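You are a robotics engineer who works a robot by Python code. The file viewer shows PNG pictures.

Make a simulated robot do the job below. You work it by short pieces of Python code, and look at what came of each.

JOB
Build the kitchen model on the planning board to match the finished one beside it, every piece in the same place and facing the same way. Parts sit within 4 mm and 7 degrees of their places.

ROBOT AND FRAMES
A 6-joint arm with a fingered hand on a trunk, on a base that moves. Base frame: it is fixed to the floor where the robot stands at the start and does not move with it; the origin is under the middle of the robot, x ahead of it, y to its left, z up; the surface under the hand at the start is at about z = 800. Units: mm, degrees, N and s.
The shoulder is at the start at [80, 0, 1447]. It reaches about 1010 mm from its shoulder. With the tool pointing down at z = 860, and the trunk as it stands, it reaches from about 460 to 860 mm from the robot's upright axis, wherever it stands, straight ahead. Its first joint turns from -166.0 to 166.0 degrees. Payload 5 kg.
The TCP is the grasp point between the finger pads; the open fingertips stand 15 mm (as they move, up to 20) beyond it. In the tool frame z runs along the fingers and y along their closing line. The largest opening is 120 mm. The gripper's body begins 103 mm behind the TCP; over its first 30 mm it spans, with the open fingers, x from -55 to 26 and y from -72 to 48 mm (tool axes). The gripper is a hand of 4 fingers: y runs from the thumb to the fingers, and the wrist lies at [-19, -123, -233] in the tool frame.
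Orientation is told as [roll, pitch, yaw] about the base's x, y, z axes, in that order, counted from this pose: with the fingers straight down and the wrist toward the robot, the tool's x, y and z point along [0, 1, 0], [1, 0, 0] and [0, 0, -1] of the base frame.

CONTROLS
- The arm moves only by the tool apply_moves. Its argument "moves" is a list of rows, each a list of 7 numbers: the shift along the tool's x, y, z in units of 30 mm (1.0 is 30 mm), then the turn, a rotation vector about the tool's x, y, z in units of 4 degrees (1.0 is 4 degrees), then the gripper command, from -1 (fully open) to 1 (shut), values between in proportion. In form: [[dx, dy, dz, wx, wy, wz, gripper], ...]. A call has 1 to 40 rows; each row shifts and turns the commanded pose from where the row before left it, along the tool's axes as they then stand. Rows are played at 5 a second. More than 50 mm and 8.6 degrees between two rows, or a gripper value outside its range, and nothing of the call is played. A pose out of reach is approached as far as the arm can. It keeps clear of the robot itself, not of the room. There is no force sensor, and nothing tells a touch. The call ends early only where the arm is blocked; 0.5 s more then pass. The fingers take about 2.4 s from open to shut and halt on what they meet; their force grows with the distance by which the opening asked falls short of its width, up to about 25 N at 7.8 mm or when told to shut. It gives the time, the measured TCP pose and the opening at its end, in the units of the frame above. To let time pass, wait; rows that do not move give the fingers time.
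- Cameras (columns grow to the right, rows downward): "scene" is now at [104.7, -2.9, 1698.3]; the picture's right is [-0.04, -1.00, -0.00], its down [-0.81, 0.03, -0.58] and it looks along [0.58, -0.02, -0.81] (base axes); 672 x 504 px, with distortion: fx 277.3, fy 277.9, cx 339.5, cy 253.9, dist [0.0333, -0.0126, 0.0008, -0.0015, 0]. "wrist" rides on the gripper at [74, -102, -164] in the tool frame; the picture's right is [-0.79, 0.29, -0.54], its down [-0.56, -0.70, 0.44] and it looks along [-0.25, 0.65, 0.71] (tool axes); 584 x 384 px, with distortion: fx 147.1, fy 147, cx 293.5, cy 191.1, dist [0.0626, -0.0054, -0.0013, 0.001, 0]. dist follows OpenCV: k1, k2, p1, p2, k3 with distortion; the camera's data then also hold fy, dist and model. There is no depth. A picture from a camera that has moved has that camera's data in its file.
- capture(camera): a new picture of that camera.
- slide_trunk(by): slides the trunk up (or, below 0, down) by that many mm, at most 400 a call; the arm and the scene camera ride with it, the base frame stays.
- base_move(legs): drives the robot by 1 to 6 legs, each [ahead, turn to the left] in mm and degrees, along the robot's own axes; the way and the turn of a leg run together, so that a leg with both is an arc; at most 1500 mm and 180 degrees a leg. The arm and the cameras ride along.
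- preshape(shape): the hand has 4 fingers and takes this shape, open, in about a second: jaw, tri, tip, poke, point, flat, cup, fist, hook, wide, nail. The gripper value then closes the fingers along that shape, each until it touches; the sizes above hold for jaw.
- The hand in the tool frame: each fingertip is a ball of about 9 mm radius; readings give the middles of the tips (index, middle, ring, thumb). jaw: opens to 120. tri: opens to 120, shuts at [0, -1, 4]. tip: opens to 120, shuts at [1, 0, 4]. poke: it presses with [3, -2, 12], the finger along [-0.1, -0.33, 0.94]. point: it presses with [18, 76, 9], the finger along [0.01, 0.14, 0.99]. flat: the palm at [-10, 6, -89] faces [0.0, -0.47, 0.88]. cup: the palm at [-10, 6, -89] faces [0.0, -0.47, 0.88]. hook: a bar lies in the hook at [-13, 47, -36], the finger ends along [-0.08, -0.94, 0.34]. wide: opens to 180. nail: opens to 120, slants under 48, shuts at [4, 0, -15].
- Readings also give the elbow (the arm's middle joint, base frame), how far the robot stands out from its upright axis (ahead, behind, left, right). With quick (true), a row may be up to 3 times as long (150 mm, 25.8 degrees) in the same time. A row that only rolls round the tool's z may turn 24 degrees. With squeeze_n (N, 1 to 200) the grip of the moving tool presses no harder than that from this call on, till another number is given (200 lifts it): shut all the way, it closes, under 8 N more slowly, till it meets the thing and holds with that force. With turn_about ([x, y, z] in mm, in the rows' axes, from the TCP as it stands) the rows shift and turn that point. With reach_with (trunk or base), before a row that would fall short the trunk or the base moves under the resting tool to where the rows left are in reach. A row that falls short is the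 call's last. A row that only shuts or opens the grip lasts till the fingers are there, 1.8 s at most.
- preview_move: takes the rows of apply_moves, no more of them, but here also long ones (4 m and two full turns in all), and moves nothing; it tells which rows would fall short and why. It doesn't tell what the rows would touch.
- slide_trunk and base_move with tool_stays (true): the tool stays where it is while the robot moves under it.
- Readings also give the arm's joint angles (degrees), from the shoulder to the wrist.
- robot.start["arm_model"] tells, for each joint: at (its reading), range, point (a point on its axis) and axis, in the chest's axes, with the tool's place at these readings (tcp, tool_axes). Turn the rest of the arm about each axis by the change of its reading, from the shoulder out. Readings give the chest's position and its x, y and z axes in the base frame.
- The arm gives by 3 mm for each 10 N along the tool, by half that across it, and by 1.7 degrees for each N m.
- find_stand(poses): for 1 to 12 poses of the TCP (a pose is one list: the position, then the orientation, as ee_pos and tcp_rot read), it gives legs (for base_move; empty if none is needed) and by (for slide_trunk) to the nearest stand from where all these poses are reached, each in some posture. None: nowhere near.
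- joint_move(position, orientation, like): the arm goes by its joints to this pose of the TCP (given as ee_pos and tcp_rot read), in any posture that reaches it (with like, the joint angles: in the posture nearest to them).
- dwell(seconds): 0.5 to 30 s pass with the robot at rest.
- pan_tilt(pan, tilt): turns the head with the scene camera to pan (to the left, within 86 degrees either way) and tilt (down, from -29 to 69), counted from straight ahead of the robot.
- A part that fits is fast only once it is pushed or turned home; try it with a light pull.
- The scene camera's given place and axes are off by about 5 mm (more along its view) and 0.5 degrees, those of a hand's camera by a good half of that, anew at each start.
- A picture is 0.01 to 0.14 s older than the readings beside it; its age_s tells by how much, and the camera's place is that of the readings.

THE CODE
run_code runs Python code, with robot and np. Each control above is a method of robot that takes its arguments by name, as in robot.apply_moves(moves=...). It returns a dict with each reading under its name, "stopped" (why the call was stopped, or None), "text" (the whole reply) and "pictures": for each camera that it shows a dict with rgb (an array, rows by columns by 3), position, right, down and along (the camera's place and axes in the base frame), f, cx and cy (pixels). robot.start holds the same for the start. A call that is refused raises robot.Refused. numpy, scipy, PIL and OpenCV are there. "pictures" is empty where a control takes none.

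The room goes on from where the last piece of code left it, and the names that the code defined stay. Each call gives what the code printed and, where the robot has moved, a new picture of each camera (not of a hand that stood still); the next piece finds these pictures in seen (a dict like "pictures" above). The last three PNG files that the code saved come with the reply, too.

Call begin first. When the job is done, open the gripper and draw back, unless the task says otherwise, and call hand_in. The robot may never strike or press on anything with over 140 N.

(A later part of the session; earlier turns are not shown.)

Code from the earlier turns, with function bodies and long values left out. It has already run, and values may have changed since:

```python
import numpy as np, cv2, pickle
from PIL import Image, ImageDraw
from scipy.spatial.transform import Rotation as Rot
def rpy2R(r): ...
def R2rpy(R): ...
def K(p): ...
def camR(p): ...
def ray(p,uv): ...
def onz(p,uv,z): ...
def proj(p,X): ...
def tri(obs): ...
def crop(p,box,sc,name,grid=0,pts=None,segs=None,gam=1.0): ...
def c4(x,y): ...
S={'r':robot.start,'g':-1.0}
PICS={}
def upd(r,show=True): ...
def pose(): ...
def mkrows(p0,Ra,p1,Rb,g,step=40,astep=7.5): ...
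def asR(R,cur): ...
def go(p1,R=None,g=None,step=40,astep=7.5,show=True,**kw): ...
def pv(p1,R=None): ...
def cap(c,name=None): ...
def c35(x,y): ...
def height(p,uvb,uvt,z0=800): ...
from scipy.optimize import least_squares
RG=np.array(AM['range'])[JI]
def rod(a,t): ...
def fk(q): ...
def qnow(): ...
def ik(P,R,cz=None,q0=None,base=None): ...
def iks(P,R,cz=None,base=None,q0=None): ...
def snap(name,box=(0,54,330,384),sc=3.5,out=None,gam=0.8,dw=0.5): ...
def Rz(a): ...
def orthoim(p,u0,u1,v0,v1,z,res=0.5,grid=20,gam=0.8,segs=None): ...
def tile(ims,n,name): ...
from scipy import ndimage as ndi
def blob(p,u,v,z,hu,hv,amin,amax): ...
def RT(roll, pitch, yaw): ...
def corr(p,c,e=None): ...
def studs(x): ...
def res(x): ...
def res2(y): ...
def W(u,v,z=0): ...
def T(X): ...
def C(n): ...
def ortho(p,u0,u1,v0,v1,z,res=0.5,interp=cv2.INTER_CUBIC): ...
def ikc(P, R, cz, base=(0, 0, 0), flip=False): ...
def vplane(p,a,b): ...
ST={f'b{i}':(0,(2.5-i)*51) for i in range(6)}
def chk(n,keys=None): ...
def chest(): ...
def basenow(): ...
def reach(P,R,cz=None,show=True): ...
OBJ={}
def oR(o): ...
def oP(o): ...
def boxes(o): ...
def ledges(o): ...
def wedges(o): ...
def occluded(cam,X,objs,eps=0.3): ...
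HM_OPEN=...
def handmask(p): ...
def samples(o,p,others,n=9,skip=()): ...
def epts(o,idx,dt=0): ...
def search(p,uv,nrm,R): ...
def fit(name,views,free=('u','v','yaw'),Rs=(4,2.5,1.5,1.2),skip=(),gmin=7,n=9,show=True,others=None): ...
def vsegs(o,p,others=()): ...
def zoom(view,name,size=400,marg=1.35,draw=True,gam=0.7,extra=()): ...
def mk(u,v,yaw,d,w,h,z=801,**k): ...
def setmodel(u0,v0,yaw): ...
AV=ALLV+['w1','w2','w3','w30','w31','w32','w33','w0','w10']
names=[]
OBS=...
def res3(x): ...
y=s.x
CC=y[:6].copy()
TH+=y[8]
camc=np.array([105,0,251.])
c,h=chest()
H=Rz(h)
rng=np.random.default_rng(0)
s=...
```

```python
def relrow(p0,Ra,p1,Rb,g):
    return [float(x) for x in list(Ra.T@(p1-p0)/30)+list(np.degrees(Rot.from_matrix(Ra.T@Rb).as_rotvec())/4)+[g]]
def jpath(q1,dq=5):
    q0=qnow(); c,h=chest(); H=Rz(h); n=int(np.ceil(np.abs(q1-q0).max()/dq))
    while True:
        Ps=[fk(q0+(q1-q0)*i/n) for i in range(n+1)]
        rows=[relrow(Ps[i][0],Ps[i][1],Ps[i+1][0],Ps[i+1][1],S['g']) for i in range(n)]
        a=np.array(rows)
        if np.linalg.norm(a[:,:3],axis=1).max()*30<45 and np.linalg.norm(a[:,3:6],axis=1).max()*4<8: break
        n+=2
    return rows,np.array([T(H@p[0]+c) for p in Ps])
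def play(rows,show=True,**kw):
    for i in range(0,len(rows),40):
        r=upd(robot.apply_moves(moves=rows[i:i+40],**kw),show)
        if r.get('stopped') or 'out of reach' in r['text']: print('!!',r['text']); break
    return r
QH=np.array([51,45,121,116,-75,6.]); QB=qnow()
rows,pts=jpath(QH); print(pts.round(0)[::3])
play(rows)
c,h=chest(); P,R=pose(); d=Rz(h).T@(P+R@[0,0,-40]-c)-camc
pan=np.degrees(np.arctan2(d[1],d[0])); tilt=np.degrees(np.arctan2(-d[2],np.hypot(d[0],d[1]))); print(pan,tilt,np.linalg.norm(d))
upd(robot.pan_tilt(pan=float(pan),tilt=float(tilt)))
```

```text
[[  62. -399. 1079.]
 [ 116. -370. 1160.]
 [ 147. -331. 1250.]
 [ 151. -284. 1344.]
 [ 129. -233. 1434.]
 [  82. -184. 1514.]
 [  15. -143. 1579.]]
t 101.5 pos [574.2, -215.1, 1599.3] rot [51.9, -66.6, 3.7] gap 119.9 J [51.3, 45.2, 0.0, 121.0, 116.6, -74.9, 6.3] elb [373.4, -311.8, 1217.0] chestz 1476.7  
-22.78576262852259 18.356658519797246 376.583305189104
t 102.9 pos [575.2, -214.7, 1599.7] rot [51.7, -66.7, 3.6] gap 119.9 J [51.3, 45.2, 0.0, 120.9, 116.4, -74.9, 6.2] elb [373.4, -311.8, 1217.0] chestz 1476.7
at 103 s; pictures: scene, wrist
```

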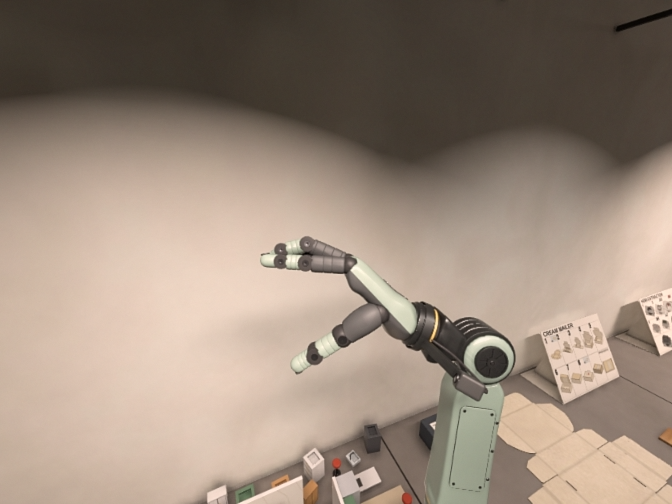

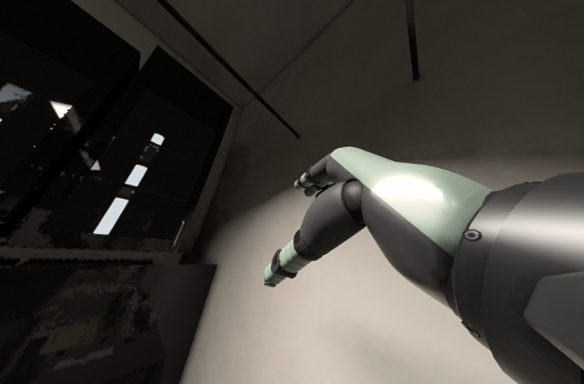

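```python
def grip(g,show=False,**kw):
    S['g']=float(g); return upd(robot.apply_moves(moves=[[0,0,0,0,0,0,float(g)]],**kw),show)
def toolview(p,res=0.6,x=0,y0=-130,y1=110,z0=-190,z1=35,ax='x'):
    P,R=p['tcp']; ys=np.arange(y0,y1,res); zs=np.arange(z0,z1,res); Y,Z=np.meshgrid(ys,zs)
    L=np.c_[np.full(Y.size,x),Y.ravel(),Z.ravel()] if ax=='x' else np.c_[Y.ravel(),np.full(Y.size,x),Z.ravel()]
    X=L@R.T+P; uv=proj(p,X).astype(np.float32)
    a=cv2.remap(p['rgb'],uv[:,0].reshape(Y.shape),uv[:,1].reshape(Y.shape),cv2.INTER_CUBIC); im=Image.fromarray(a); d=ImageDraw.Draw(im,'RGBA')
    for y in range(-(-y0//20)*20,y1,20): d.line([((y-y0)/res,0),((y-y0)/res,im.height)],fill=(0,0,255,110 if y==0 else 45)); d.text(((y-y0)/res+2,2),str(y),fill=(0,0,255))
    for z in range(-(-z0//20)*20,z1,20): d.line([(0,(z-z0)/res),(im.width,(z-z0)/res)],fill=(0,0,255,110 if z==0 else 45)); d.text((2,(z-z0)/res),str(z),fill=(0,0,255))
    for t in p.get('tips',[]):
        a_=t[1] if ax=='x' else t[0]
        d.ellipse([(a_-9-y0)/res,(t[2]-9-z0)/res,(a_+9-y0)/res,(t[2]+9-z0)/res],outline=(255,0,0))
    d.text((30,im.height-14),p.get('label',''),fill=(255,0,0)); return im
HT={}
ims={}
for sh in ['jaw','tri','tip','nail']:
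    upd(robot.preshape(shape=sh),False); S['g']=-1; ims[sh]=[]
    for g in [-0.1,0.2,0.55,0.9]:
        grip(g); upd(robot.dwell(seconds=0.6),False); r=S['r']
        p=cap('scene'); p['tips']=r['fingertips']; p['label']=f"{sh} g={g} gap={r['finger_gap']}"; HT[sh,g]=(p,cap('wrist'))
        print(sh,g,r['finger_gap'],r['fingertips']); ims[sh].append(toolview(p))
tile(ims['jaw']+ims['tri'],4,'a.png'); tile(ims['tip']+ims['nail'],4,'b.png')
tile([crop(HT[sh,g][1],(200,120,400,320),2,None,gam=.5) for sh in ims for g in [-0.1,0.2,0.55,0.9]],4,'c.png')
```

```text
jaw -0.1 66.7 [[8.4, 41.7, 5.3], [-13.9, 43.3, 5.1], [-35.4, 42.8, -0.1], [-0.1, -42.6, 3.7]]
jaw 0.2 47.5 [[8.1, 32.8, 5.2], [-13.6, 34.1, 4.8], [-35.3, 33.6, 0.8], [-1.0, -34.7, 4.2]]
jaw 0.55 26.6 [[7.1, 22.4, 4.0], [-14.0, 21.6, 5.2], [-35.0, 23.3, -0.3], [0.8, -24.0, 3.7]]
jaw 0.9 5.3 [[6.7, 11.4, 4.0], [-13.4, 11.8, 5.1], [-34.8, 13.0, -0.1], [0.2, -13.2, 3.4]]
tri -0.1 65.9 [[11.1, 41.5, 4.8], [-11.4, 42.1, 3.5], [-33.0, -8.0, -65.2], [-0.4, -43.2, 3.0]]
tri 0.2 48.4 [[11.4, 32.5, 4.6], [-10.3, 32.3, 4.2], [-33.0, -8.0, -65.2], [-0.2, -33.9, 4.0]]
tri 0.55 25.1 [[11.6, 21.3, 4.5], [-11.1, 22.8, 4.9], [-33.0, -8.0, -65.2], [-0.1, -23.9, 4.2]]
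tri 0.9 5.4 [[10.7, 12.1, 3.6], [-11.3, 12.1, 5.8], [-32.7, -7.6, -65.9], [-0.5, -13.4, 3.4]]
tip -0.1 66.0 [[0.7, 42.4, 4.5], [-12.2, -4.6, -55.2], [-33.3, -8.6, -64.6], [0.0, -43.2, 3.6]]
tip 0.2 47.5 [[-0.3, 32.9, 4.8], [-12.4, -4.2, -54.4], [-33.0, -7.2, -64.5], [-0.2, -33.8, 4.0]]
tip 0.55 26.1 [[1.1, 23.1, 4.6], [-10.9, -4.4, -54.2], [-33.0, -7.2, -64.5], [-0.1, -23.9, 3.3]]
tip 0.9 6.2 [[1.8, 11.4, 5.0], [-11.1, -4.3, -56.1], [-33.0, -7.2, -64.5], [0.0, -13.5, 4.6]]
nail -0.1 65.5 [[0.6, 41.7, 0.3], [-11.1, -3.5, -56.6], [-33.1, -8.1, -65.3], [-2.2, -42.4, -0.9]]
nail 0.2 48.3 [[2.9, 32.9, -14.4], [-11.1, -3.5, -56.6], [-33.3, -7.6, -65.4], [2.1, -34.0, -15.3]]
nail 0.55 27.6 [[4.6, 23.4, -15.3], [-11.2, -3.8, -54.7], [-33.5, -8.3, -65.2], [3.2, -23.6, -16.8]]
nail 0.9 6.5 [[5.0, 11.4, -15.5], [-11.2, -3.8, -54.7], [-33.6, -7.4, -66.0], [2.9, -12.3, -15.9]]
at 141 s; pictures: scene, wrist, a.png, b.png, c.png
```

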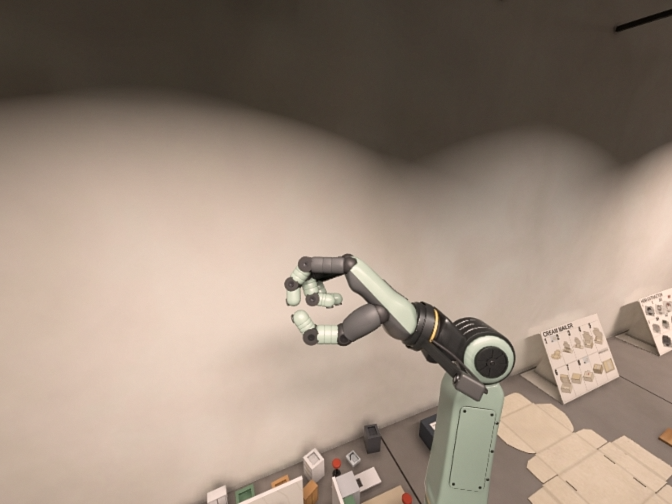

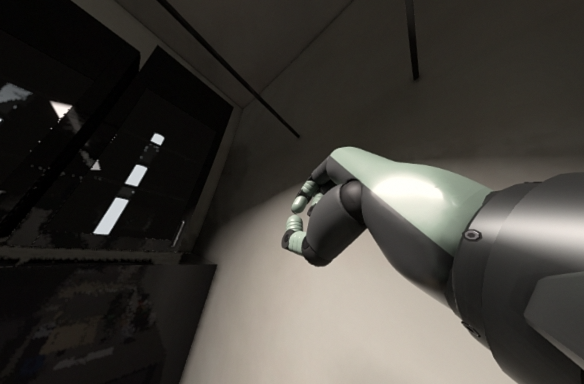

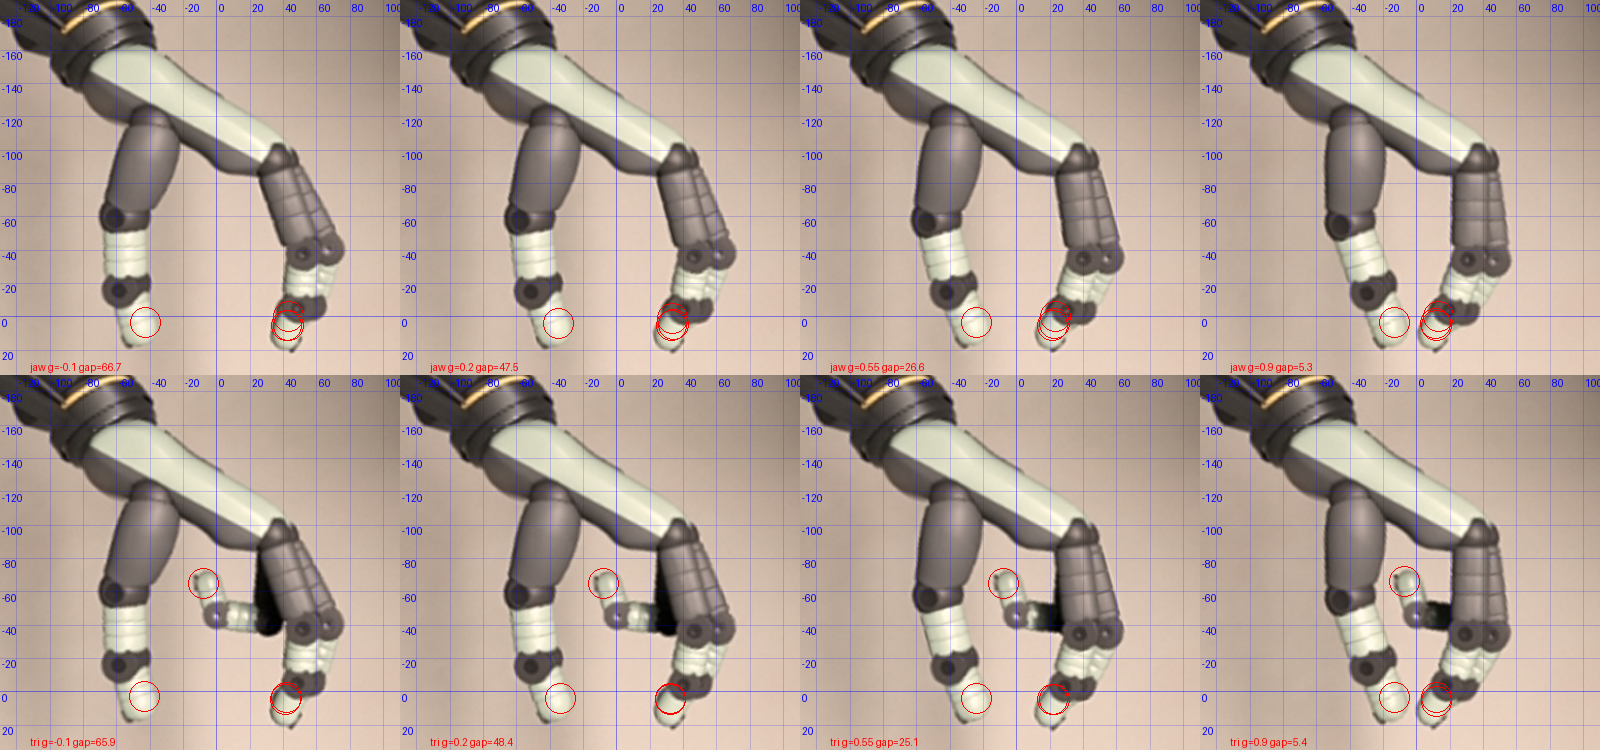

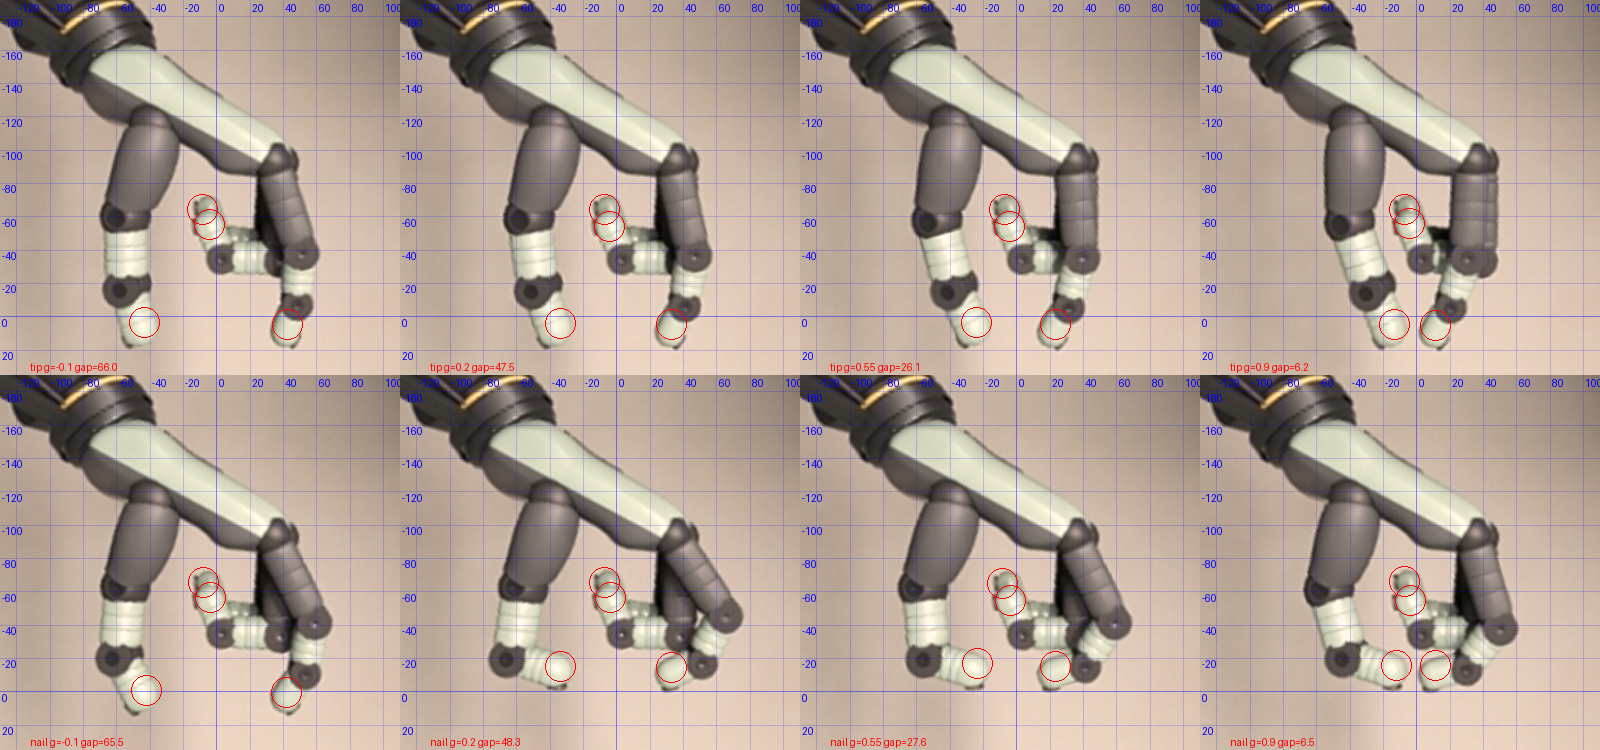

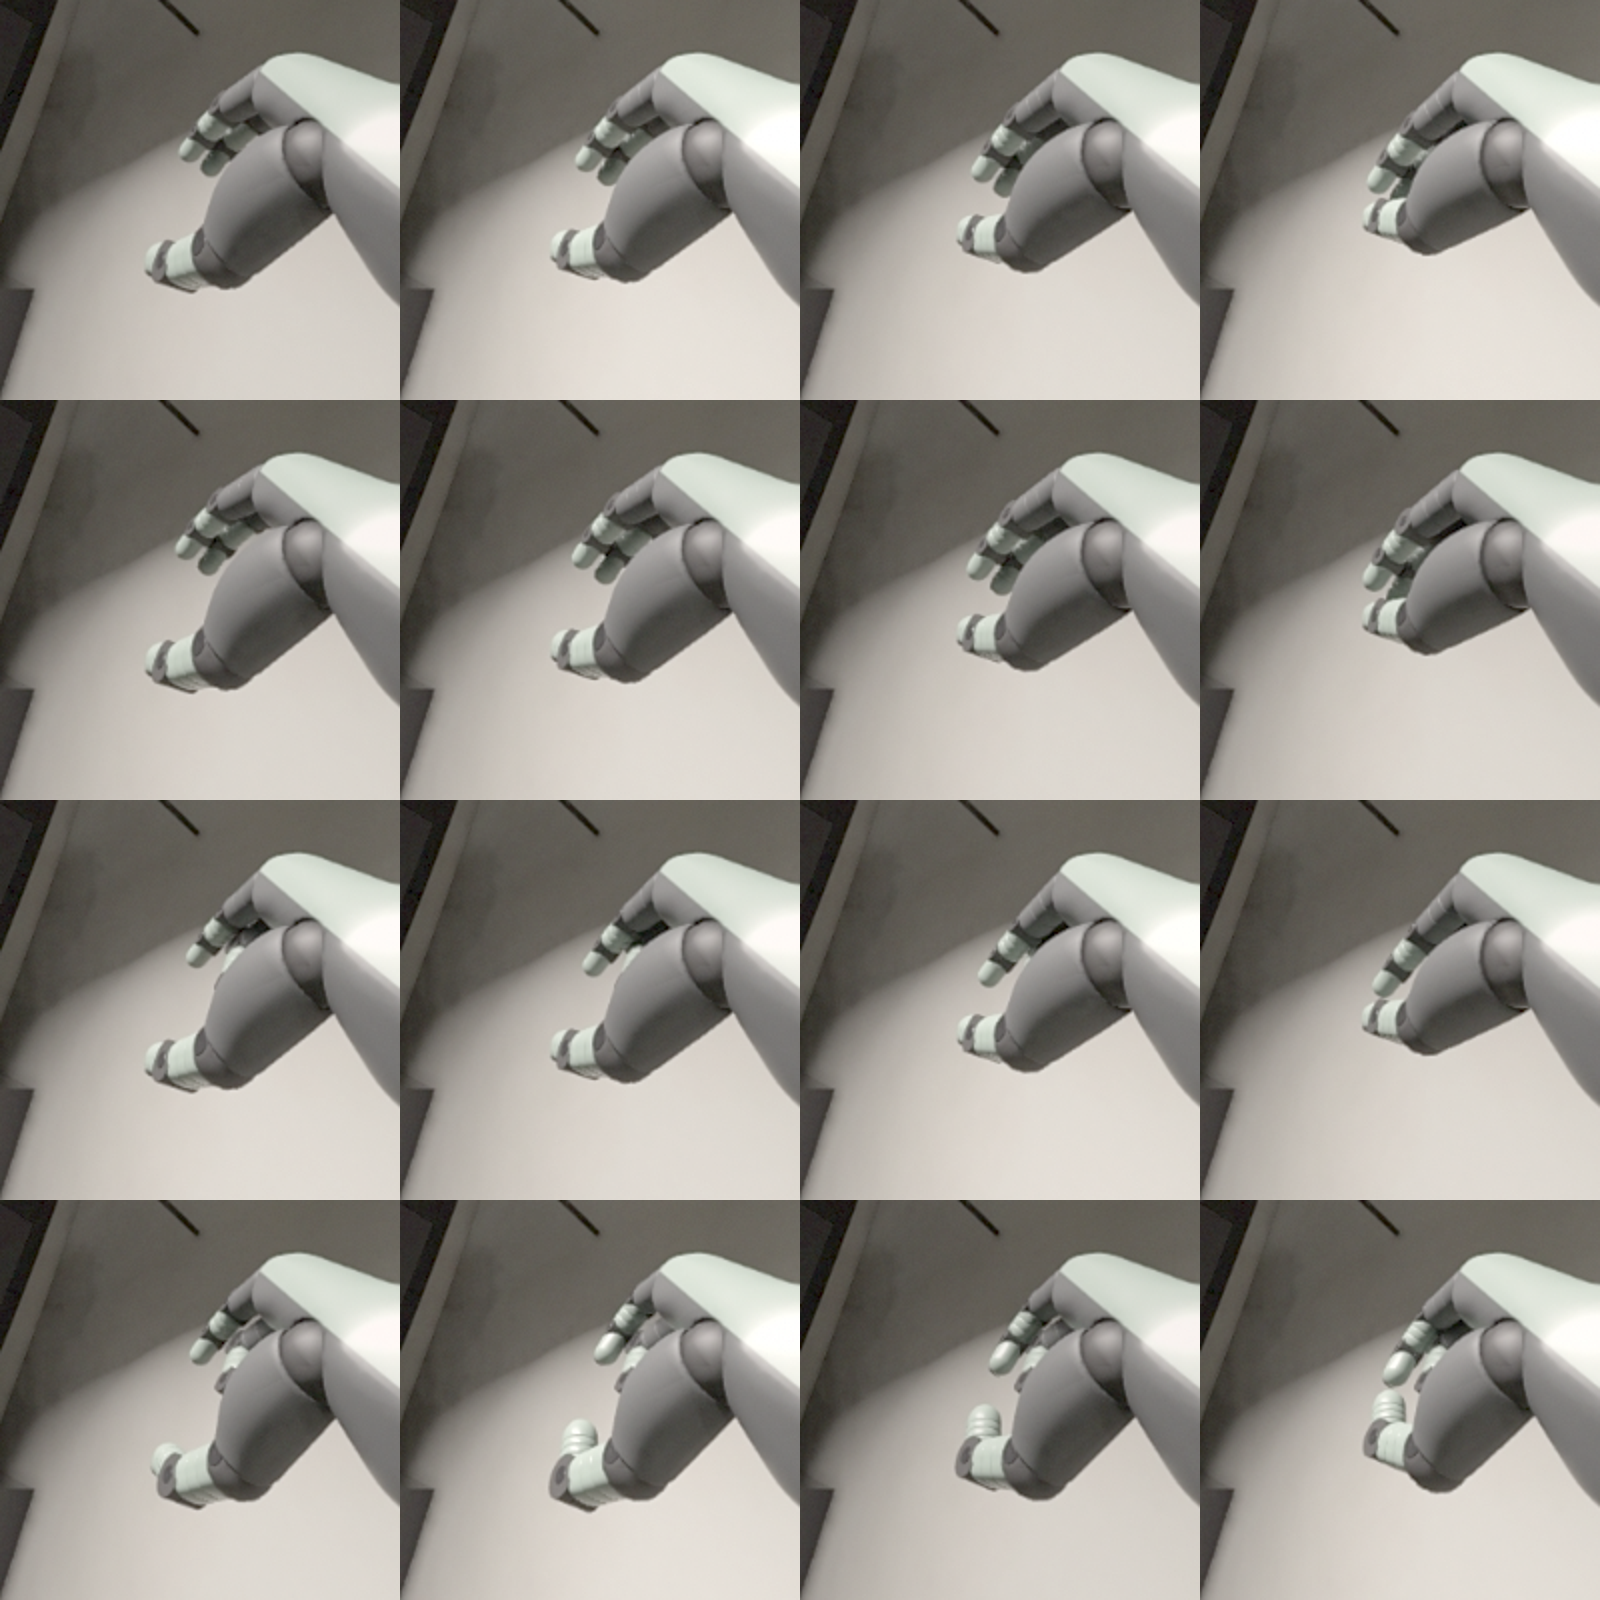

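```python
upd(robot.preshape(shape='tri'),False); S['g']=-1; grip(-0.1)
rows,pts=jpath(np.array([30,24.2,106.6,10,-99.9,-10])); print(pts.round(0)[::3]); play(rows)
upd(robot.pan_tilt(pan=0,tilt=60),False)
def redblob(p,u,v,z,h=24):
    a,U,V=ortho(p,u-h,u+h,v-h,v+h,z,0.25); a=a.astype(float); s=a[...,0]-(a[...,1]+a[...,2])/2
    if s.max()<50 or (a.sum(2)==0).any(): return None
    l,n=ndi.label(s>0.5*np.percentile(s[s>40],60)+8); k=np.argmax(np.bincount(l.ravel())[1:])+1; m=l==k
    return U[m].mean(),V[m].mean(),2*np.sqrt(m.sum()/16/np.pi)
for nm,(u,v),vs in [('st1',(282,24),['w5','w6','w25','w26']),('st2',(277,-314),['w4','w5','w6','w23','w24','w30','w32','w29','w33'])]:
    ob=[]
    for n in vs:
        b=redblob(C(n),u,v,858); print(n,np.round(b,1)); ob.append((C(n),proj(C(n),W(b[0],b[1],858))))
    X,e=tri(ob); print(nm,T(X).round(1),e)
tile([orthoim(C(n),260,370,-430,-290,812,0.3,grid=10,gam=.9) for n in ['w4','w23','w29','w30','w33','w24']],3,'a.png')
tile([orthoim(C(n),320,380,-300,150,800,0.5,grid=10) for n in ['w25','w24','w6','w26']],2,'b.png')
```

```text
[[ -14. -134. 1600.]
 [  60. -149. 1548.]
 [ 123. -169. 1484.]
 [ 169. -190. 1409.]
 [ 197. -211. 1326.]
 [ 204. -232. 1243.]
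 [ 191. -251. 1163.]
 [ 159. -268. 1093.]]
t 148.7 pos [695.4, -390.8, 1072.3] rot [2.3, 4.9, -29.9] gap 65.4 J [29.7, 24.4, 0.0, 106.5, 9.9, -100.0, -9.8] elb [390.3, -165.7, 1121.6] chestz 1476.7  
Traceback (most recent call last):
  File "code37", line 13, in <module>
    b=redblob(C(n),u,v,858); print(n,np.round(b,1)); ob.append((C(n),proj(C(n),W(b[0],b[1],858))))
                                     ~~~~~~~~^^^^^
TypeError: unsupported operand type(s) for *: 'NoneType' and 'float'
at 150 s; pictures: scene, wrist
```

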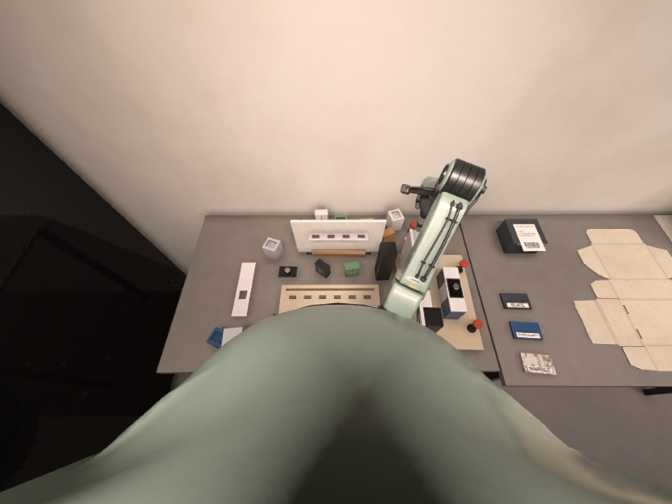

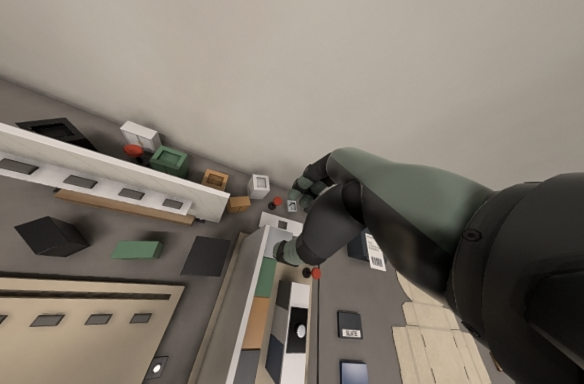

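```python
for nm,(u,v),vs in [('st1',(282,24),['w5','w6','w25','w26']),('st2',(277,-314),['w4','w5','w6','w23','w24','w30','w32','w29','w33'])]:
    ob=[]
    for n in vs:
        b=redblob(C(n),u,v,858)
        if b is None: continue
        print(n,np.round(b,1)); ob.append((C(n),proj(C(n),W(b[0],b[1],858))))
    X,e=tri(ob); print(nm,T(X).round(1),e)
tile([orthoim(C(n),260,370,-430,-290,812,0.3,grid=10,gam=.9) for n in ['w4','w23','w29','w30','w33','w24']],3,'a.png')
tile([orthoim(C(n),320,380,-300,150,800,0.5,grid=10) for n in ['w25','w24','w6','w26']],2,'b.png')
```

```text
w6 [285.3  25.3  26.6]
w25 [286.5  23.2  26.1]
w26 [286.4  27.8  26.1]
st1 [287.9  24.4 850.7] [1.1, 1.4, 0.4]
w4 [ 278.2 -319.1   27.7]
w5 [ 279.5 -316.9   28. ]
w6 [ 279.1 -311.5   29.4]
w23 [ 279.1 -319.1   27.2]
w24 [ 279.6 -315.5   27.9]
w30 [ 273.6 -319.9   29.7]
w32 [ 268.6 -322.9   30.3]
w29 [ 277.6 -314.4   28.4]
w33 [ 274.  -318.    29.9]
st2 [ 281.4 -319.   850.1] [0.2, 1.1, 1.0, 1.5, 0.8, 0.8, 0.2, 0.9, 1.2]
at 150 s; pictures: a.png, b.png
```

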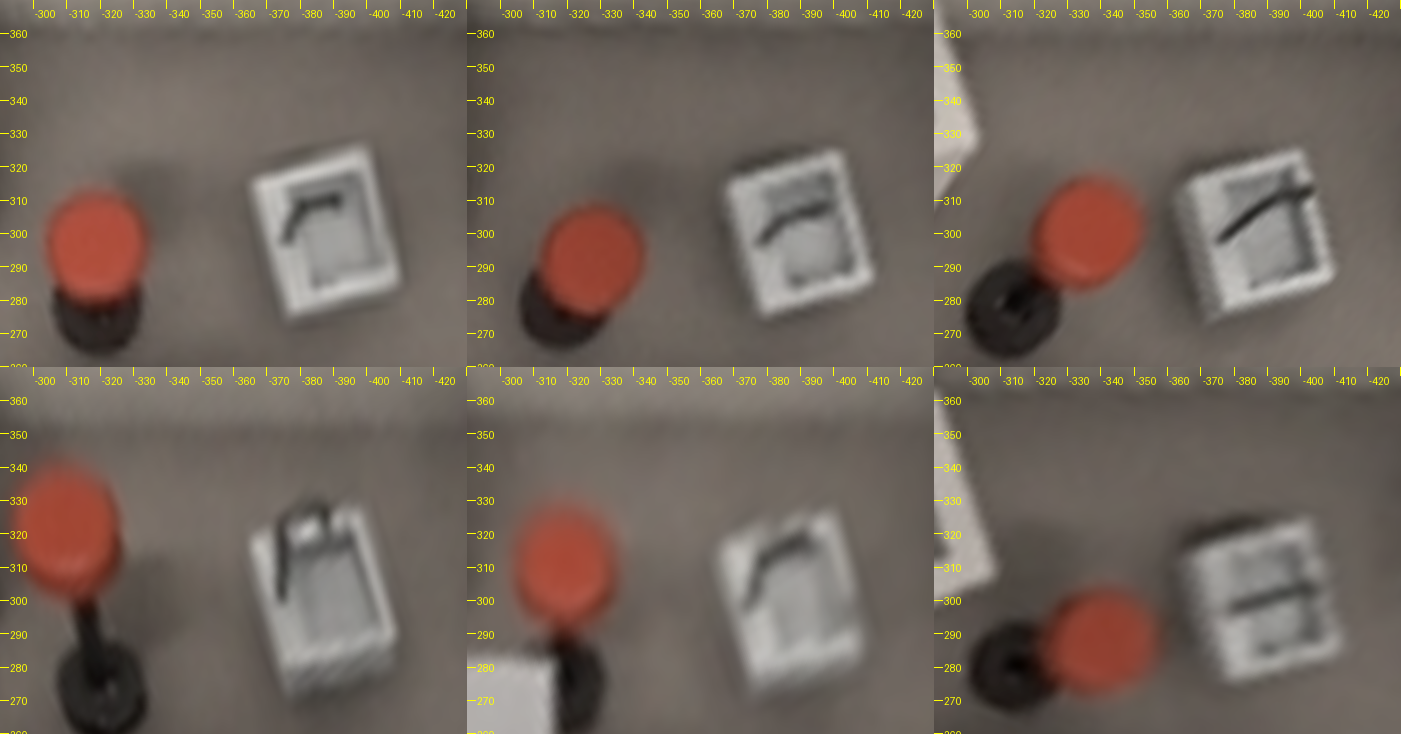

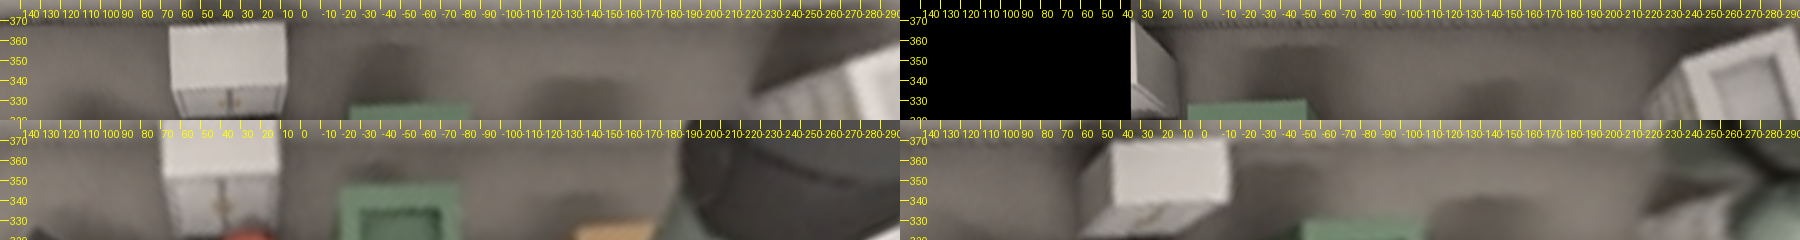

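```python
lib7=r'''
def handsph(shape,G):
    L=[];h=G/2
    def cap_(a,b,ra,rb,n=4):
        for t in np.linspace(0,1,n): L.append((*(np.array(a)*(1-t)+np.array(b)*t),ra*(1-t)+rb*t))
    I=lambda v:float(np.interp(G,[5,26,48,66,120],v))
    xs={'tri':[11,-11],'tip':[0.5],'nail':[3],'jaw':[8,-14,-36]}[shape]
    for i,x in enumerate(xs):
        e=1 if i==1 else 0
        if shape=='nail' and G<56: tip=(x,h+9,-15);dip=(x,h+27,-19);pip=(x,I([54,62,68,68,68]),-46)
        else: tip=(x,h+9,5);dip=(x,h+17+8*e,-8);pip=(x,I([34,43,50,55,66])+13*e,-39)
        cap_(tip,dip,9.5,10,3);cap_(dip,pip,10,10.5);cap_(pip,([13,-11,-36][i],41,-97),10.5,12,5)
    if shape!='jaw':
        cap_((-40,38,-92),(-36,30,-42),12,11);cap_((-36,30,-42),(-33,0,-47),11,10);cap_((-33,0,-47),(-33,-8,-65),10,9,2)
    if shape in('tip','nail'):
        cap_((-14,41,-97),(-12,34,-37),12,11);cap_((-12,34,-37),(-11,3,-38),11,10)
    if shape=='nail' and G<56: tip=(3,-h-10,-16);ip=(0,I([-42,-53,-64,-64,-64]),-22);mp=(0,I([-48,-55,-59,-59,-59]),-64)
    else: tip=(0,-h-10,4);ip=(0,I([-28,-39,-48,-55,-70]),-18);mp=(0,I([-38,-44,-50,-53,-60]),-61)
    cap_(tip,ip,10.5,14,3);cap_(ip,mp,14,16);cap_(mp,(3,-36,-115),16,20)
    for x in(-41,-15,10): cap_((x,33,-102),(x*.7-5,-55,-150),16,21,5)
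    cap_((-19,-62,-157),(-19,-123,-233),36,40);cap_((-39,-123,-233),(1,-123,-233),46,46,2)
    cap_((74,-102,-166),(20,-90,-180),21,14)
    return np.array(L)
def boxdist(o,X):
    Y=(X-oP(o))@oR(o);D=[]
    for lo,hi in boxes(o):
        q=np.maximum(lo-Y,Y-hi);D.append(np.linalg.norm(np.maximum(q,0),axis=1)+np.minimum(q.max(1),0))
    return np.min(D,0)
UW=365
def clear(P,R,shape,G,excl=(),arm=None,table=True,extra=None):
    H=handsph(shape,G);X=H[:,:3]@R.T+P;r=H[:,3]
    if arm is not None:
        A=np.r_[np.linspace(arm[1],arm[2],8),np.linspace(arm[2],arm[4],8)];X=np.r_[X,A];r=np.r_[r,np.linspace(60,62,8),np.linspace(60,42,8)]
    if extra is not None: X=np.r_[X,extra[:,:3]@R.T+P];r=np.r_[r,extra[:,3]]
    out={k:float((boxdist(o,X)-r).min()) for k,o in OBJ.items() if k not in excl}
    out['room']=float((UW-T(X)[:,0]-r).min())
    if table: out['table']=float((X[:,2]-800-r).min())
    return sorted(((round(v,1),k) for k,v in out.items()))
def gR(yaw,tilt=0,lean=0):
    # yaw about z; tilt about the closing line (+: wrist toward tool -x); lean about tool x (+: wrist toward the fingers' side)
    return Rz(yaw)@rpy2R([0,lean,0])@rod([0,1,0],np.radians(tilt))
def gpose(o,yaw,tilt=0,lean=0,below=12,dx=0,dy=0):
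    # ball middles 'below' mm under the top of o
    Ro=oR(o);R=Ro@gR(yaw,tilt,lean)
    return oP(o)+Ro@np.array([dx,dy,o['h']-below])-R@np.array([0,0,4.5]),R
CZS=(1200,1250,1300,1350,1400,1450,1500,1550)
def czok(P,R,base=None,j6=110):
    out=[]
    for cz in CZS:
        q,e,pts=ikc(P,R,cz,base or basenow())
        if e<.5 and abs(q[4])<j6 and 12<q[2]<143 and abs(q[5])<165: out.append((cz,q,pts))
    return out
def test(o,yaw,tilt=0,lean=0,below=12,G=58,shape='tri',excl=(),base=None,**k):
    nm=o if isinstance(o,str) else ''
    if nm: excl=tuple(excl)+(nm,);o=OBJ[nm]
    P,R=gpose(o,yaw,tilt,lean,below,**k);ok=czok(P,R,base)
    good=[cz for cz,q,pts in ok if min(float((boxdist(b,np.r_[np.linspace(pts[1],pts[2],8),np.linspace(pts[2],pts[4],8)])-np.r_[np.linspace(60,62,8),np.linspace(60,42,8)]).min()) for b in OBJ.values())>25]
    print(nm,(yaw,tilt,lean),shape,'clear',clear(P,R,shape,G,excl)[:3],'cz',(min(good),max(good)) if good else None)
'''
open('lib7.py','w').write(lib7); exec(lib7)
print(gR(-90,15)[:,2].round(2),gR(90,15)[:,2].round(2),gR(0,0,10)[:,2].round(2))
setmodel(0.3,-285,88.4)
for k,kw in dict(mfridge=dict(d=48,w=50,h=177,z=814),mtall=dict(d=48,w=50,h=177,z=814),mwall=dict(d=9,w=306,h=184,z=814),mcabs=dict(d=27,w=203,h=62,z=929),mbase=dict(d=48,w=203,h=70,z=814),mtop=dict(d=50,w=203,h=4,z=884),misl=dict(z=814),mitop=dict(d=50,w=152,h=4,z=884),mhob=dict(d=43,w=66,h=14,z=888),mboard=dict(d=247,w=340,h=14,z=800)).items(): OBJ[k].update(kw)
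OBJ['board'].update(u=-76.5,v=0,yaw=0,z=800,h=14,d=247,w=340)
OBJ.update(st1=mk(287.9,24.4,0,26,26,52,z=800),st2=mk(281.4,-319,0,26,26,52,z=800),sink=mk(300,-388,106,35,42,8,z=805),rack=mk(190,-30,0,40,200,24,z=800),mst1=mk(100,-463,0,26,26,52,z=814),mst2=mk(-110,-457,0,26,26,52,z=814))
for a in [(0,0,0),(0,0,6),(-90,15,0),(-90,10,0),(90,0,0),(90,-5,0)]: test('obase',*a)
for a in [(0,0,0),(-90,15,0),(-90,10,0),(90,0,0),(90,-5,0)]: test('gbase',*a)
for a in [(90,0,0),(180,0,0),(0,0,0)]: test('oven',*a)
for a in [(180,0,0),(-90,0,0),(90,0,0)]: test('dish',*a)
```

```text
[ 0.26  0.   -0.97] [-0.26  0.   -0.97] [-0.17  0.   -0.98]
obase (0, 0, 0) tri clear [(-7.2, 'wall'), (17.2, 'room'), (32.3, 'rack')] cz (1300, 1550)
obase (0, 0, 6) tri clear [(10.3, 'wall'), (13.0, 'room'), (32.6, 'ocab')] cz (1300, 1550)
obase (-90, 15, 0) tri clear [(-16.2, 'wall'), (6.4, 'ocab'), (11.4, 'gbase')] cz (1250, 1550)
obase (-90, 10, 0) tri clear [(-2.1, 'wall'), (7.7, 'ocab'), (11.2, 'gbase')] cz (1300, 1550)
obase (90, 0, 0) tri clear [(-0.2, 'room'), (9.3, 'gbase'), (19.5, 'ocab')] cz (1250, 1300)
obase (90, -5, 0) tri clear [(9.9, 'gbase'), (18.6, 'ocab'), (20.5, 'room')] cz (1300, 1350)
gbase (0, 0, 0) tri clear [(0.3, 'room'), (5.3, 'wall'), (30.7, 'wcab')] cz (1250, 1550)
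gbase (-90, 15, 0) tri clear [(3.2, 'wall'), (3.5, 'st1'), (7.8, 'obase')] cz (1300, 1500)
gbase (-90, 10, 0) tri clear [(3.5, 'st1'), (8.3, 'obase'), (15.4, 'room')] cz (1300, 1500)
gbase (90, 0, 0) tri clear [(-11.5, 'room'), (3.2, 'st1'), (10.0, 'obase')] cz (1250, 1350)
gbase (90, -5, 0) tri clear [(3.3, 'wall'), (4.0, 'st1'), (9.3, 'room')] cz (1300, 1350)
oven (90, 0, 0) tri clear [(-15.1, 'wall'), (15.4, 'wcab'), (26.1, 'st1')] cz (1200, 1550)
oven (180, 0, 0) tri clear [(17.6, 'wall'), (35.1, 'room'), (35.3, 'rack')] cz (1250, 1550)
oven (0, 0, 0) tri clear [(-35.6, 'room'), (4.1, 'wall'), (31.8, 'rack')] cz None
dish (180, 0, 0) tri clear [(23.6, 'wall'), (36.9, 'oven'), (47.8, 'table')] cz (1250, 1550)
dish (-90, 0, 0) tri clear [(-6.7, 'wall'), (47.8, 'table'), (56.4, 'hob')] cz (1250, 1550)
dish (90, 0, 0) tri clear [(25.6, 'wall'), (47.8, 'table'), (50.4, 'hob')] cz None
at 150 s; pictures: none, as the robot has not moved
```

```python
lib8=r'''
S.setdefault('held',None)
def cap(c,name=None):
    r=robot.capture(camera=c); p=r['pictures'][c]
    if 'ee_pos' in r: S['r']=r
    p['tcp']=pose(); p['shape']=S['r']['shape']; p['gap']=S['r']['finger_gap']; p['tips']=S['r']['fingertips']
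    if name:
        PICS[name]=p; pickle.dump(p,open(name+'.pkl','wb'))
    return p
def handmask(p):
    if '_hm' in p: return p['_hm']
    m=np.zeros(p['rgb'].shape[:2],np.uint8)
    if 'shape' in p:
        P,R=p['tcp'];H=handsph(p['shape'],p['gap'])
        if p['f']<200: H=H[H[:,2]>-125];cv2.fillPoly(m,[np.array([(330,150),(350,143),(430,163),(495,183),(584,165),(584,384),(490,384),(380,250),(355,225)],np.int32)],1)
        X=H[:,:3]@R.T+P;cam=np.array(p['position']);th=np.linspace(0,2*np.pi,14)
        for x,r in zip(X,H[:,3]):
            d=x-cam;d/=np.linalg.norm(d);a=np.cross(d,[0.3,0.5,0.8]);a/=np.linalg.norm(a);b=np.cross(d,a)
            cv2.fillPoly(m,[proj(p,x+(r+1.5)*(np.outer(np.cos(th),a)+np.outer(np.sin(th),b))).round().astype(np.int32)],1)
    elif p['f']<200: cv2.fillPoly(m,[HM_OPEN.astype(np.int32)],1)
    p['_hm']=m; return m
def setpose(o,P,R):
    t=T(P);M=Rz(-TH)@R;yaw=np.degrees(np.arctan2(M[1,0]-M[0,1],M[0,0]+M[1,1]));rv=np.degrees(Rot.from_matrix(Rz(-yaw)@M).as_rotvec())
    o.update(u=float(t[0]),v=float(t[1]),z=float(t[2]),yaw=float(yaw),rx=float(rv[0]),ry=float(rv[1]))
def attach(name,tcp=None):
    P,R=tcp or pose();o=OBJ[name];S['held']=(name,R.T@(oP(o)-P),R.T@oR(o))
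def sync():
    if S['held']:
        n,t,M=S['held'];P,R=pose();setpose(OBJ[n],P+R@t,R@M)
def heldpts():
    if not S['held']: return None
    n,t,M=S['held'];X=np.concatenate([np.linspace(a,b,max(3,int(np.linalg.norm(b-a)/12))) for a,b in ledges(OBJ[n])])
    return np.c_[X@M.T+t,np.zeros(len(X))]
def checkpath(wps,G=None,excl=(),cz=None,step=12):
    P0,Ra=pose();q=qnow();worst={};G=G or S['r']['finger_gap'];j6=0;bad=None
    ex=tuple(excl)+((S['held'][0],) if S['held'] else ());hp=heldpts()
    for P1,Rb in wps:
        rv=Rot.from_matrix(Ra.T@Rb).as_rotvec();n=int(max(1,np.linalg.norm(P1-P0)/step,np.degrees(np.linalg.norm(rv))/5))
        for i in range(1,n+1):
            P=P0+(P1-P0)*i/n;R=Ra@Rot.from_rotvec(rv*i/n).as_matrix();q,e,pts=ik(P,R,cz,q);j6=max(j6,abs(q[4]))
            if e>0.5 or q[2]<8: bad=(T(P).round(0),q.round(0),round(e,1))
            for d,k in clear(P,R,S['r']['shape'],G,ex,arm=pts,extra=hp)[:4]: worst[k]=min(worst.get(k,999),d)
        P0,Ra=P1,Rb
    return sorted((v,k) for k,v in worst.items())[:3],bad,round(j6)
def mv(*wps,margin=5,excl=(),step=35,astep=7,g=None,show=True,settle=0.5,**kw):
    cur=pose()[1];L=[]
    for w in wps:
        P,R=w if isinstance(w,tuple) else (w,None)
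        cur=asR(R,cur);L.append((np.array(P,float),cur))
    c,bad,j6=checkpath(L,excl=excl)
    if bad is not None or c[0][0]<margin: raise RuntimeError(f'not moved: clearance {c} unreachable {bad} j6 {j6}')
    if g is not None: S['g']=float(g)
    P0,Ra=pose();rows=[]
    for P1,Rb in L: rows+=mkrows(P0,Ra,P1,Rb,S['g'],step,astep)+([[0,0,0,0,0,0,S['g']]] if len(L)>1 else []);P0,Ra=P1,Rb
    r=play(rows,False,**kw)
    if r.get('stopped'): sync();raise RuntimeError('stopped '+r['text'])
    if settle: upd(robot.dwell(seconds=settle),False)
    sync();P,R=pose()
    if show: print('at',T(P).round(1),'err',(T(P)-T(P0)).round(1),np.degrees(Rot.from_matrix(Rz(-TH)@R@Ra.T@Rz(TH)).as_rotvec()).round(1),'gap',S['r']['finger_gap'],'clr',c[:2],'j6',j6)
def fine(P,R,tol=0.7,atol=0.4,n=2,**kw):
    for i in range(n):
        Pm,Rm=pose()
        if np.abs(Pm-P).max()<tol and np.degrees(Rot.from_matrix(Rm.T@R).magnitude())<atol: break
        play([relrow(Pm,Rm,P,R,S['g'])],False,**kw);upd(robot.dwell(seconds=0.5),False)
    sync();Pm,Rm=pose();print('fine',T(Pm).round(1),'err',(T(Pm)-T(P)).round(1),np.degrees(Rot.from_matrix(Rz(-TH)@Rm@R.T@Rz(TH)).as_rotvec()).round(1))
def trunk(cz,stay=True):
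    d=cz-chest()[0][2]
    if abs(d)>8:
        r=upd(robot.slide_trunk(by=float(d),tool_stays=stay),False);sync()
        if r.get('stopped'): print('trunk',r['text'])
def up(h): return np.array([0,0,float(h)])
def gval(G): return 1-G/60
CNT=[100]
def look():
    CNT[0]+=1;n=f'w{CNT[0]}';cap('wrist',n);sync();return n
def st(o):
    o=OBJ[o] if isinstance(o,str) else o; return {k:round(o.get(k,0),1) for k in('u','v','z','yaw','rx','ry')}
'''
open('lib8.py','w').write(lib8); exec(lib8)
for a in [(-90,0,0),(-90,0,5),(-90,-10,0),(-90,-15,0),(-90,-20,0)]: test('dish',*a)
for a in [(90,-10,0),(90,-20,0),(90,-10,5),(90,-25,0)]: test('oven',*a)
sp=dict(OBJ['dish'],u=150,v=400,yaw=50)
for a in [(-90,-15,0),(0,0,0)]: test(sp,*a,excl=('dish',))
sp=dict(OBJ['dish'],u=230,v=290,yaw=60)
for a in [(-90,-15,0),(0,0,0)]: test(sp,*a,excl=('dish',))
for v in (76.5,-76.5):
  sp=dict(OBJ['dish'],u=0,v=v,z=814,yaw=0)
  for a in [(0,0,0),(-90,10,0),(90,-20,0)]: test(sp,*a,excl=('dish',))
```

```text
dish (-90, 0, 0) tri clear [(-6.7, 'wall'), (47.8, 'table'), (56.4, 'hob')] cz (1250, 1550)
dish (-90, 0, 5) tri clear [(7.1, 'wall'), (44.5, 'table'), (58.1, 'top')] cz (1250, 1550)
dish (-90, -10, 0) tri clear [(11.1, 'wall'), (45.9, 'table'), (56.4, 'hob')] cz (1250, 1550)
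dish (-90, -15, 0) tri clear [(22.6, 'wall'), (45.0, 'table'), (56.3, 'hob')] cz (1250, 1550)
dish (-90, -20, 0) tri clear [(34.6, 'wall'), (44.1, 'table'), (56.3, 'hob')] cz (1300, 1550)
oven (90, -10, 0) tri clear [(6.1, 'wall'), (15.9, 'wcab'), (28.6, 'st1')] cz (1200, 1500)
oven (90, -20, 0) tri clear [(16.3, 'wcab'), (22.4, 'wall'), (31.0, 'st1')] cz (1200, 1450)
oven (90, -10, 5) tri clear [(12.7, 'wcab'), (13.0, 'wall'), (25.9, 'st1')] cz (1200, 1500)
oven (90, -25, 0) tri clear [(16.6, 'wcab'), (24.1, 'wall'), (27.1, 'room')] cz (1200, 1450)
 (-90, -15, 0) tri clear [(45.0, 'table'), (63.9, 'top'), (146.6, 'room')] cz (1250, 1300)
 (0, 0, 0) tri clear [(47.8, 'table'), (56.0, 'top'), (146.4, 'room')] cz (1200, 1550)
 (-90, -15, 0) tri clear [(45.0, 'table'), (64.3, 'top'), (67.2, 'room')] cz (1300, 1400)
 (0, 0, 0) tri clear [(47.8, 'table'), (56.8, 'wall'), (67.0, 'room')] cz (1200, 1500)
 (0, 0, 0) tri clear [(45.3, 'dcab'), (48.0, 'board'), (62.0, 'table')] cz (1300, 1550)
 (-90, 10, 0) tri clear [(46.1, 'board'), (60.1, 'table'), (61.4, 'dcab')] cz (1550, 1550)
 (90, -20, 0) tri clear [(44.3, 'board'), (58.3, 'table'), (70.3, 'dcab')] cz (1350, 1550)
 (0, 0, 0) tri clear [(32.0, 'gcab'), (42.6, 'tall'), (48.0, 'board')] cz (1300, 1550)
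 (-90, 10, 0) tri clear [(46.1, 'board'), (60.1, 'table'), (63.3, 'tall')] cz (1450, 1550)
 (90, -20, 0) tri clear [(44.3, 'board'), (48.9, 'mwall'), (58.3, 'table')] cz (1450, 1550)
at 150 s; pictures: none, as the robot has not moved
```

```python
P,R=gpose(OBJ['dish'],-90,-12,0,below=14)
mv((W(150,0,1080),RT(0,0,10)),(P+up(190),RT(0,0,35)))
trunk(1400)
mv((P+up(130),R),P+up(45))
n=look(); fit('dish',[n],Rs=(3,2,1.2))
p=C(n); im=crop(p,(150,100,400,350),3,None,gam=.7,segs=vsegs(OBJ['dish'],p)); 
m=dict(p); m['rgb']=(p['rgb']*(1-.5*handmask(p)[...,None])).astype(np.uint8); tile([im,crop(m,(150,100,400,350),3,None,gam=.5)],2,'a.png')
```

```text
at [ 177.8  210.2 1052.8] err [-2.3 -1.3  2.6] [ 0.1 -0.1  0.1] gap 65.4 clr [(50.4, 'wall'), (63.4, 'mwall')] j6 101
at [179.4 212.1 903.5] err [-0.6  0.6 -1.7] [ 0.2 -0.1 -0.2] gap 65.4 clr [(23.3, 'dish'), (29.9, 'wall')] j6 99
dish {'u': 181.2, 'v': 211.8, 'yaw': 160.3} n 101 views 1 med 0.08
at 160 s; pictures: scene, wrist, a.png
```

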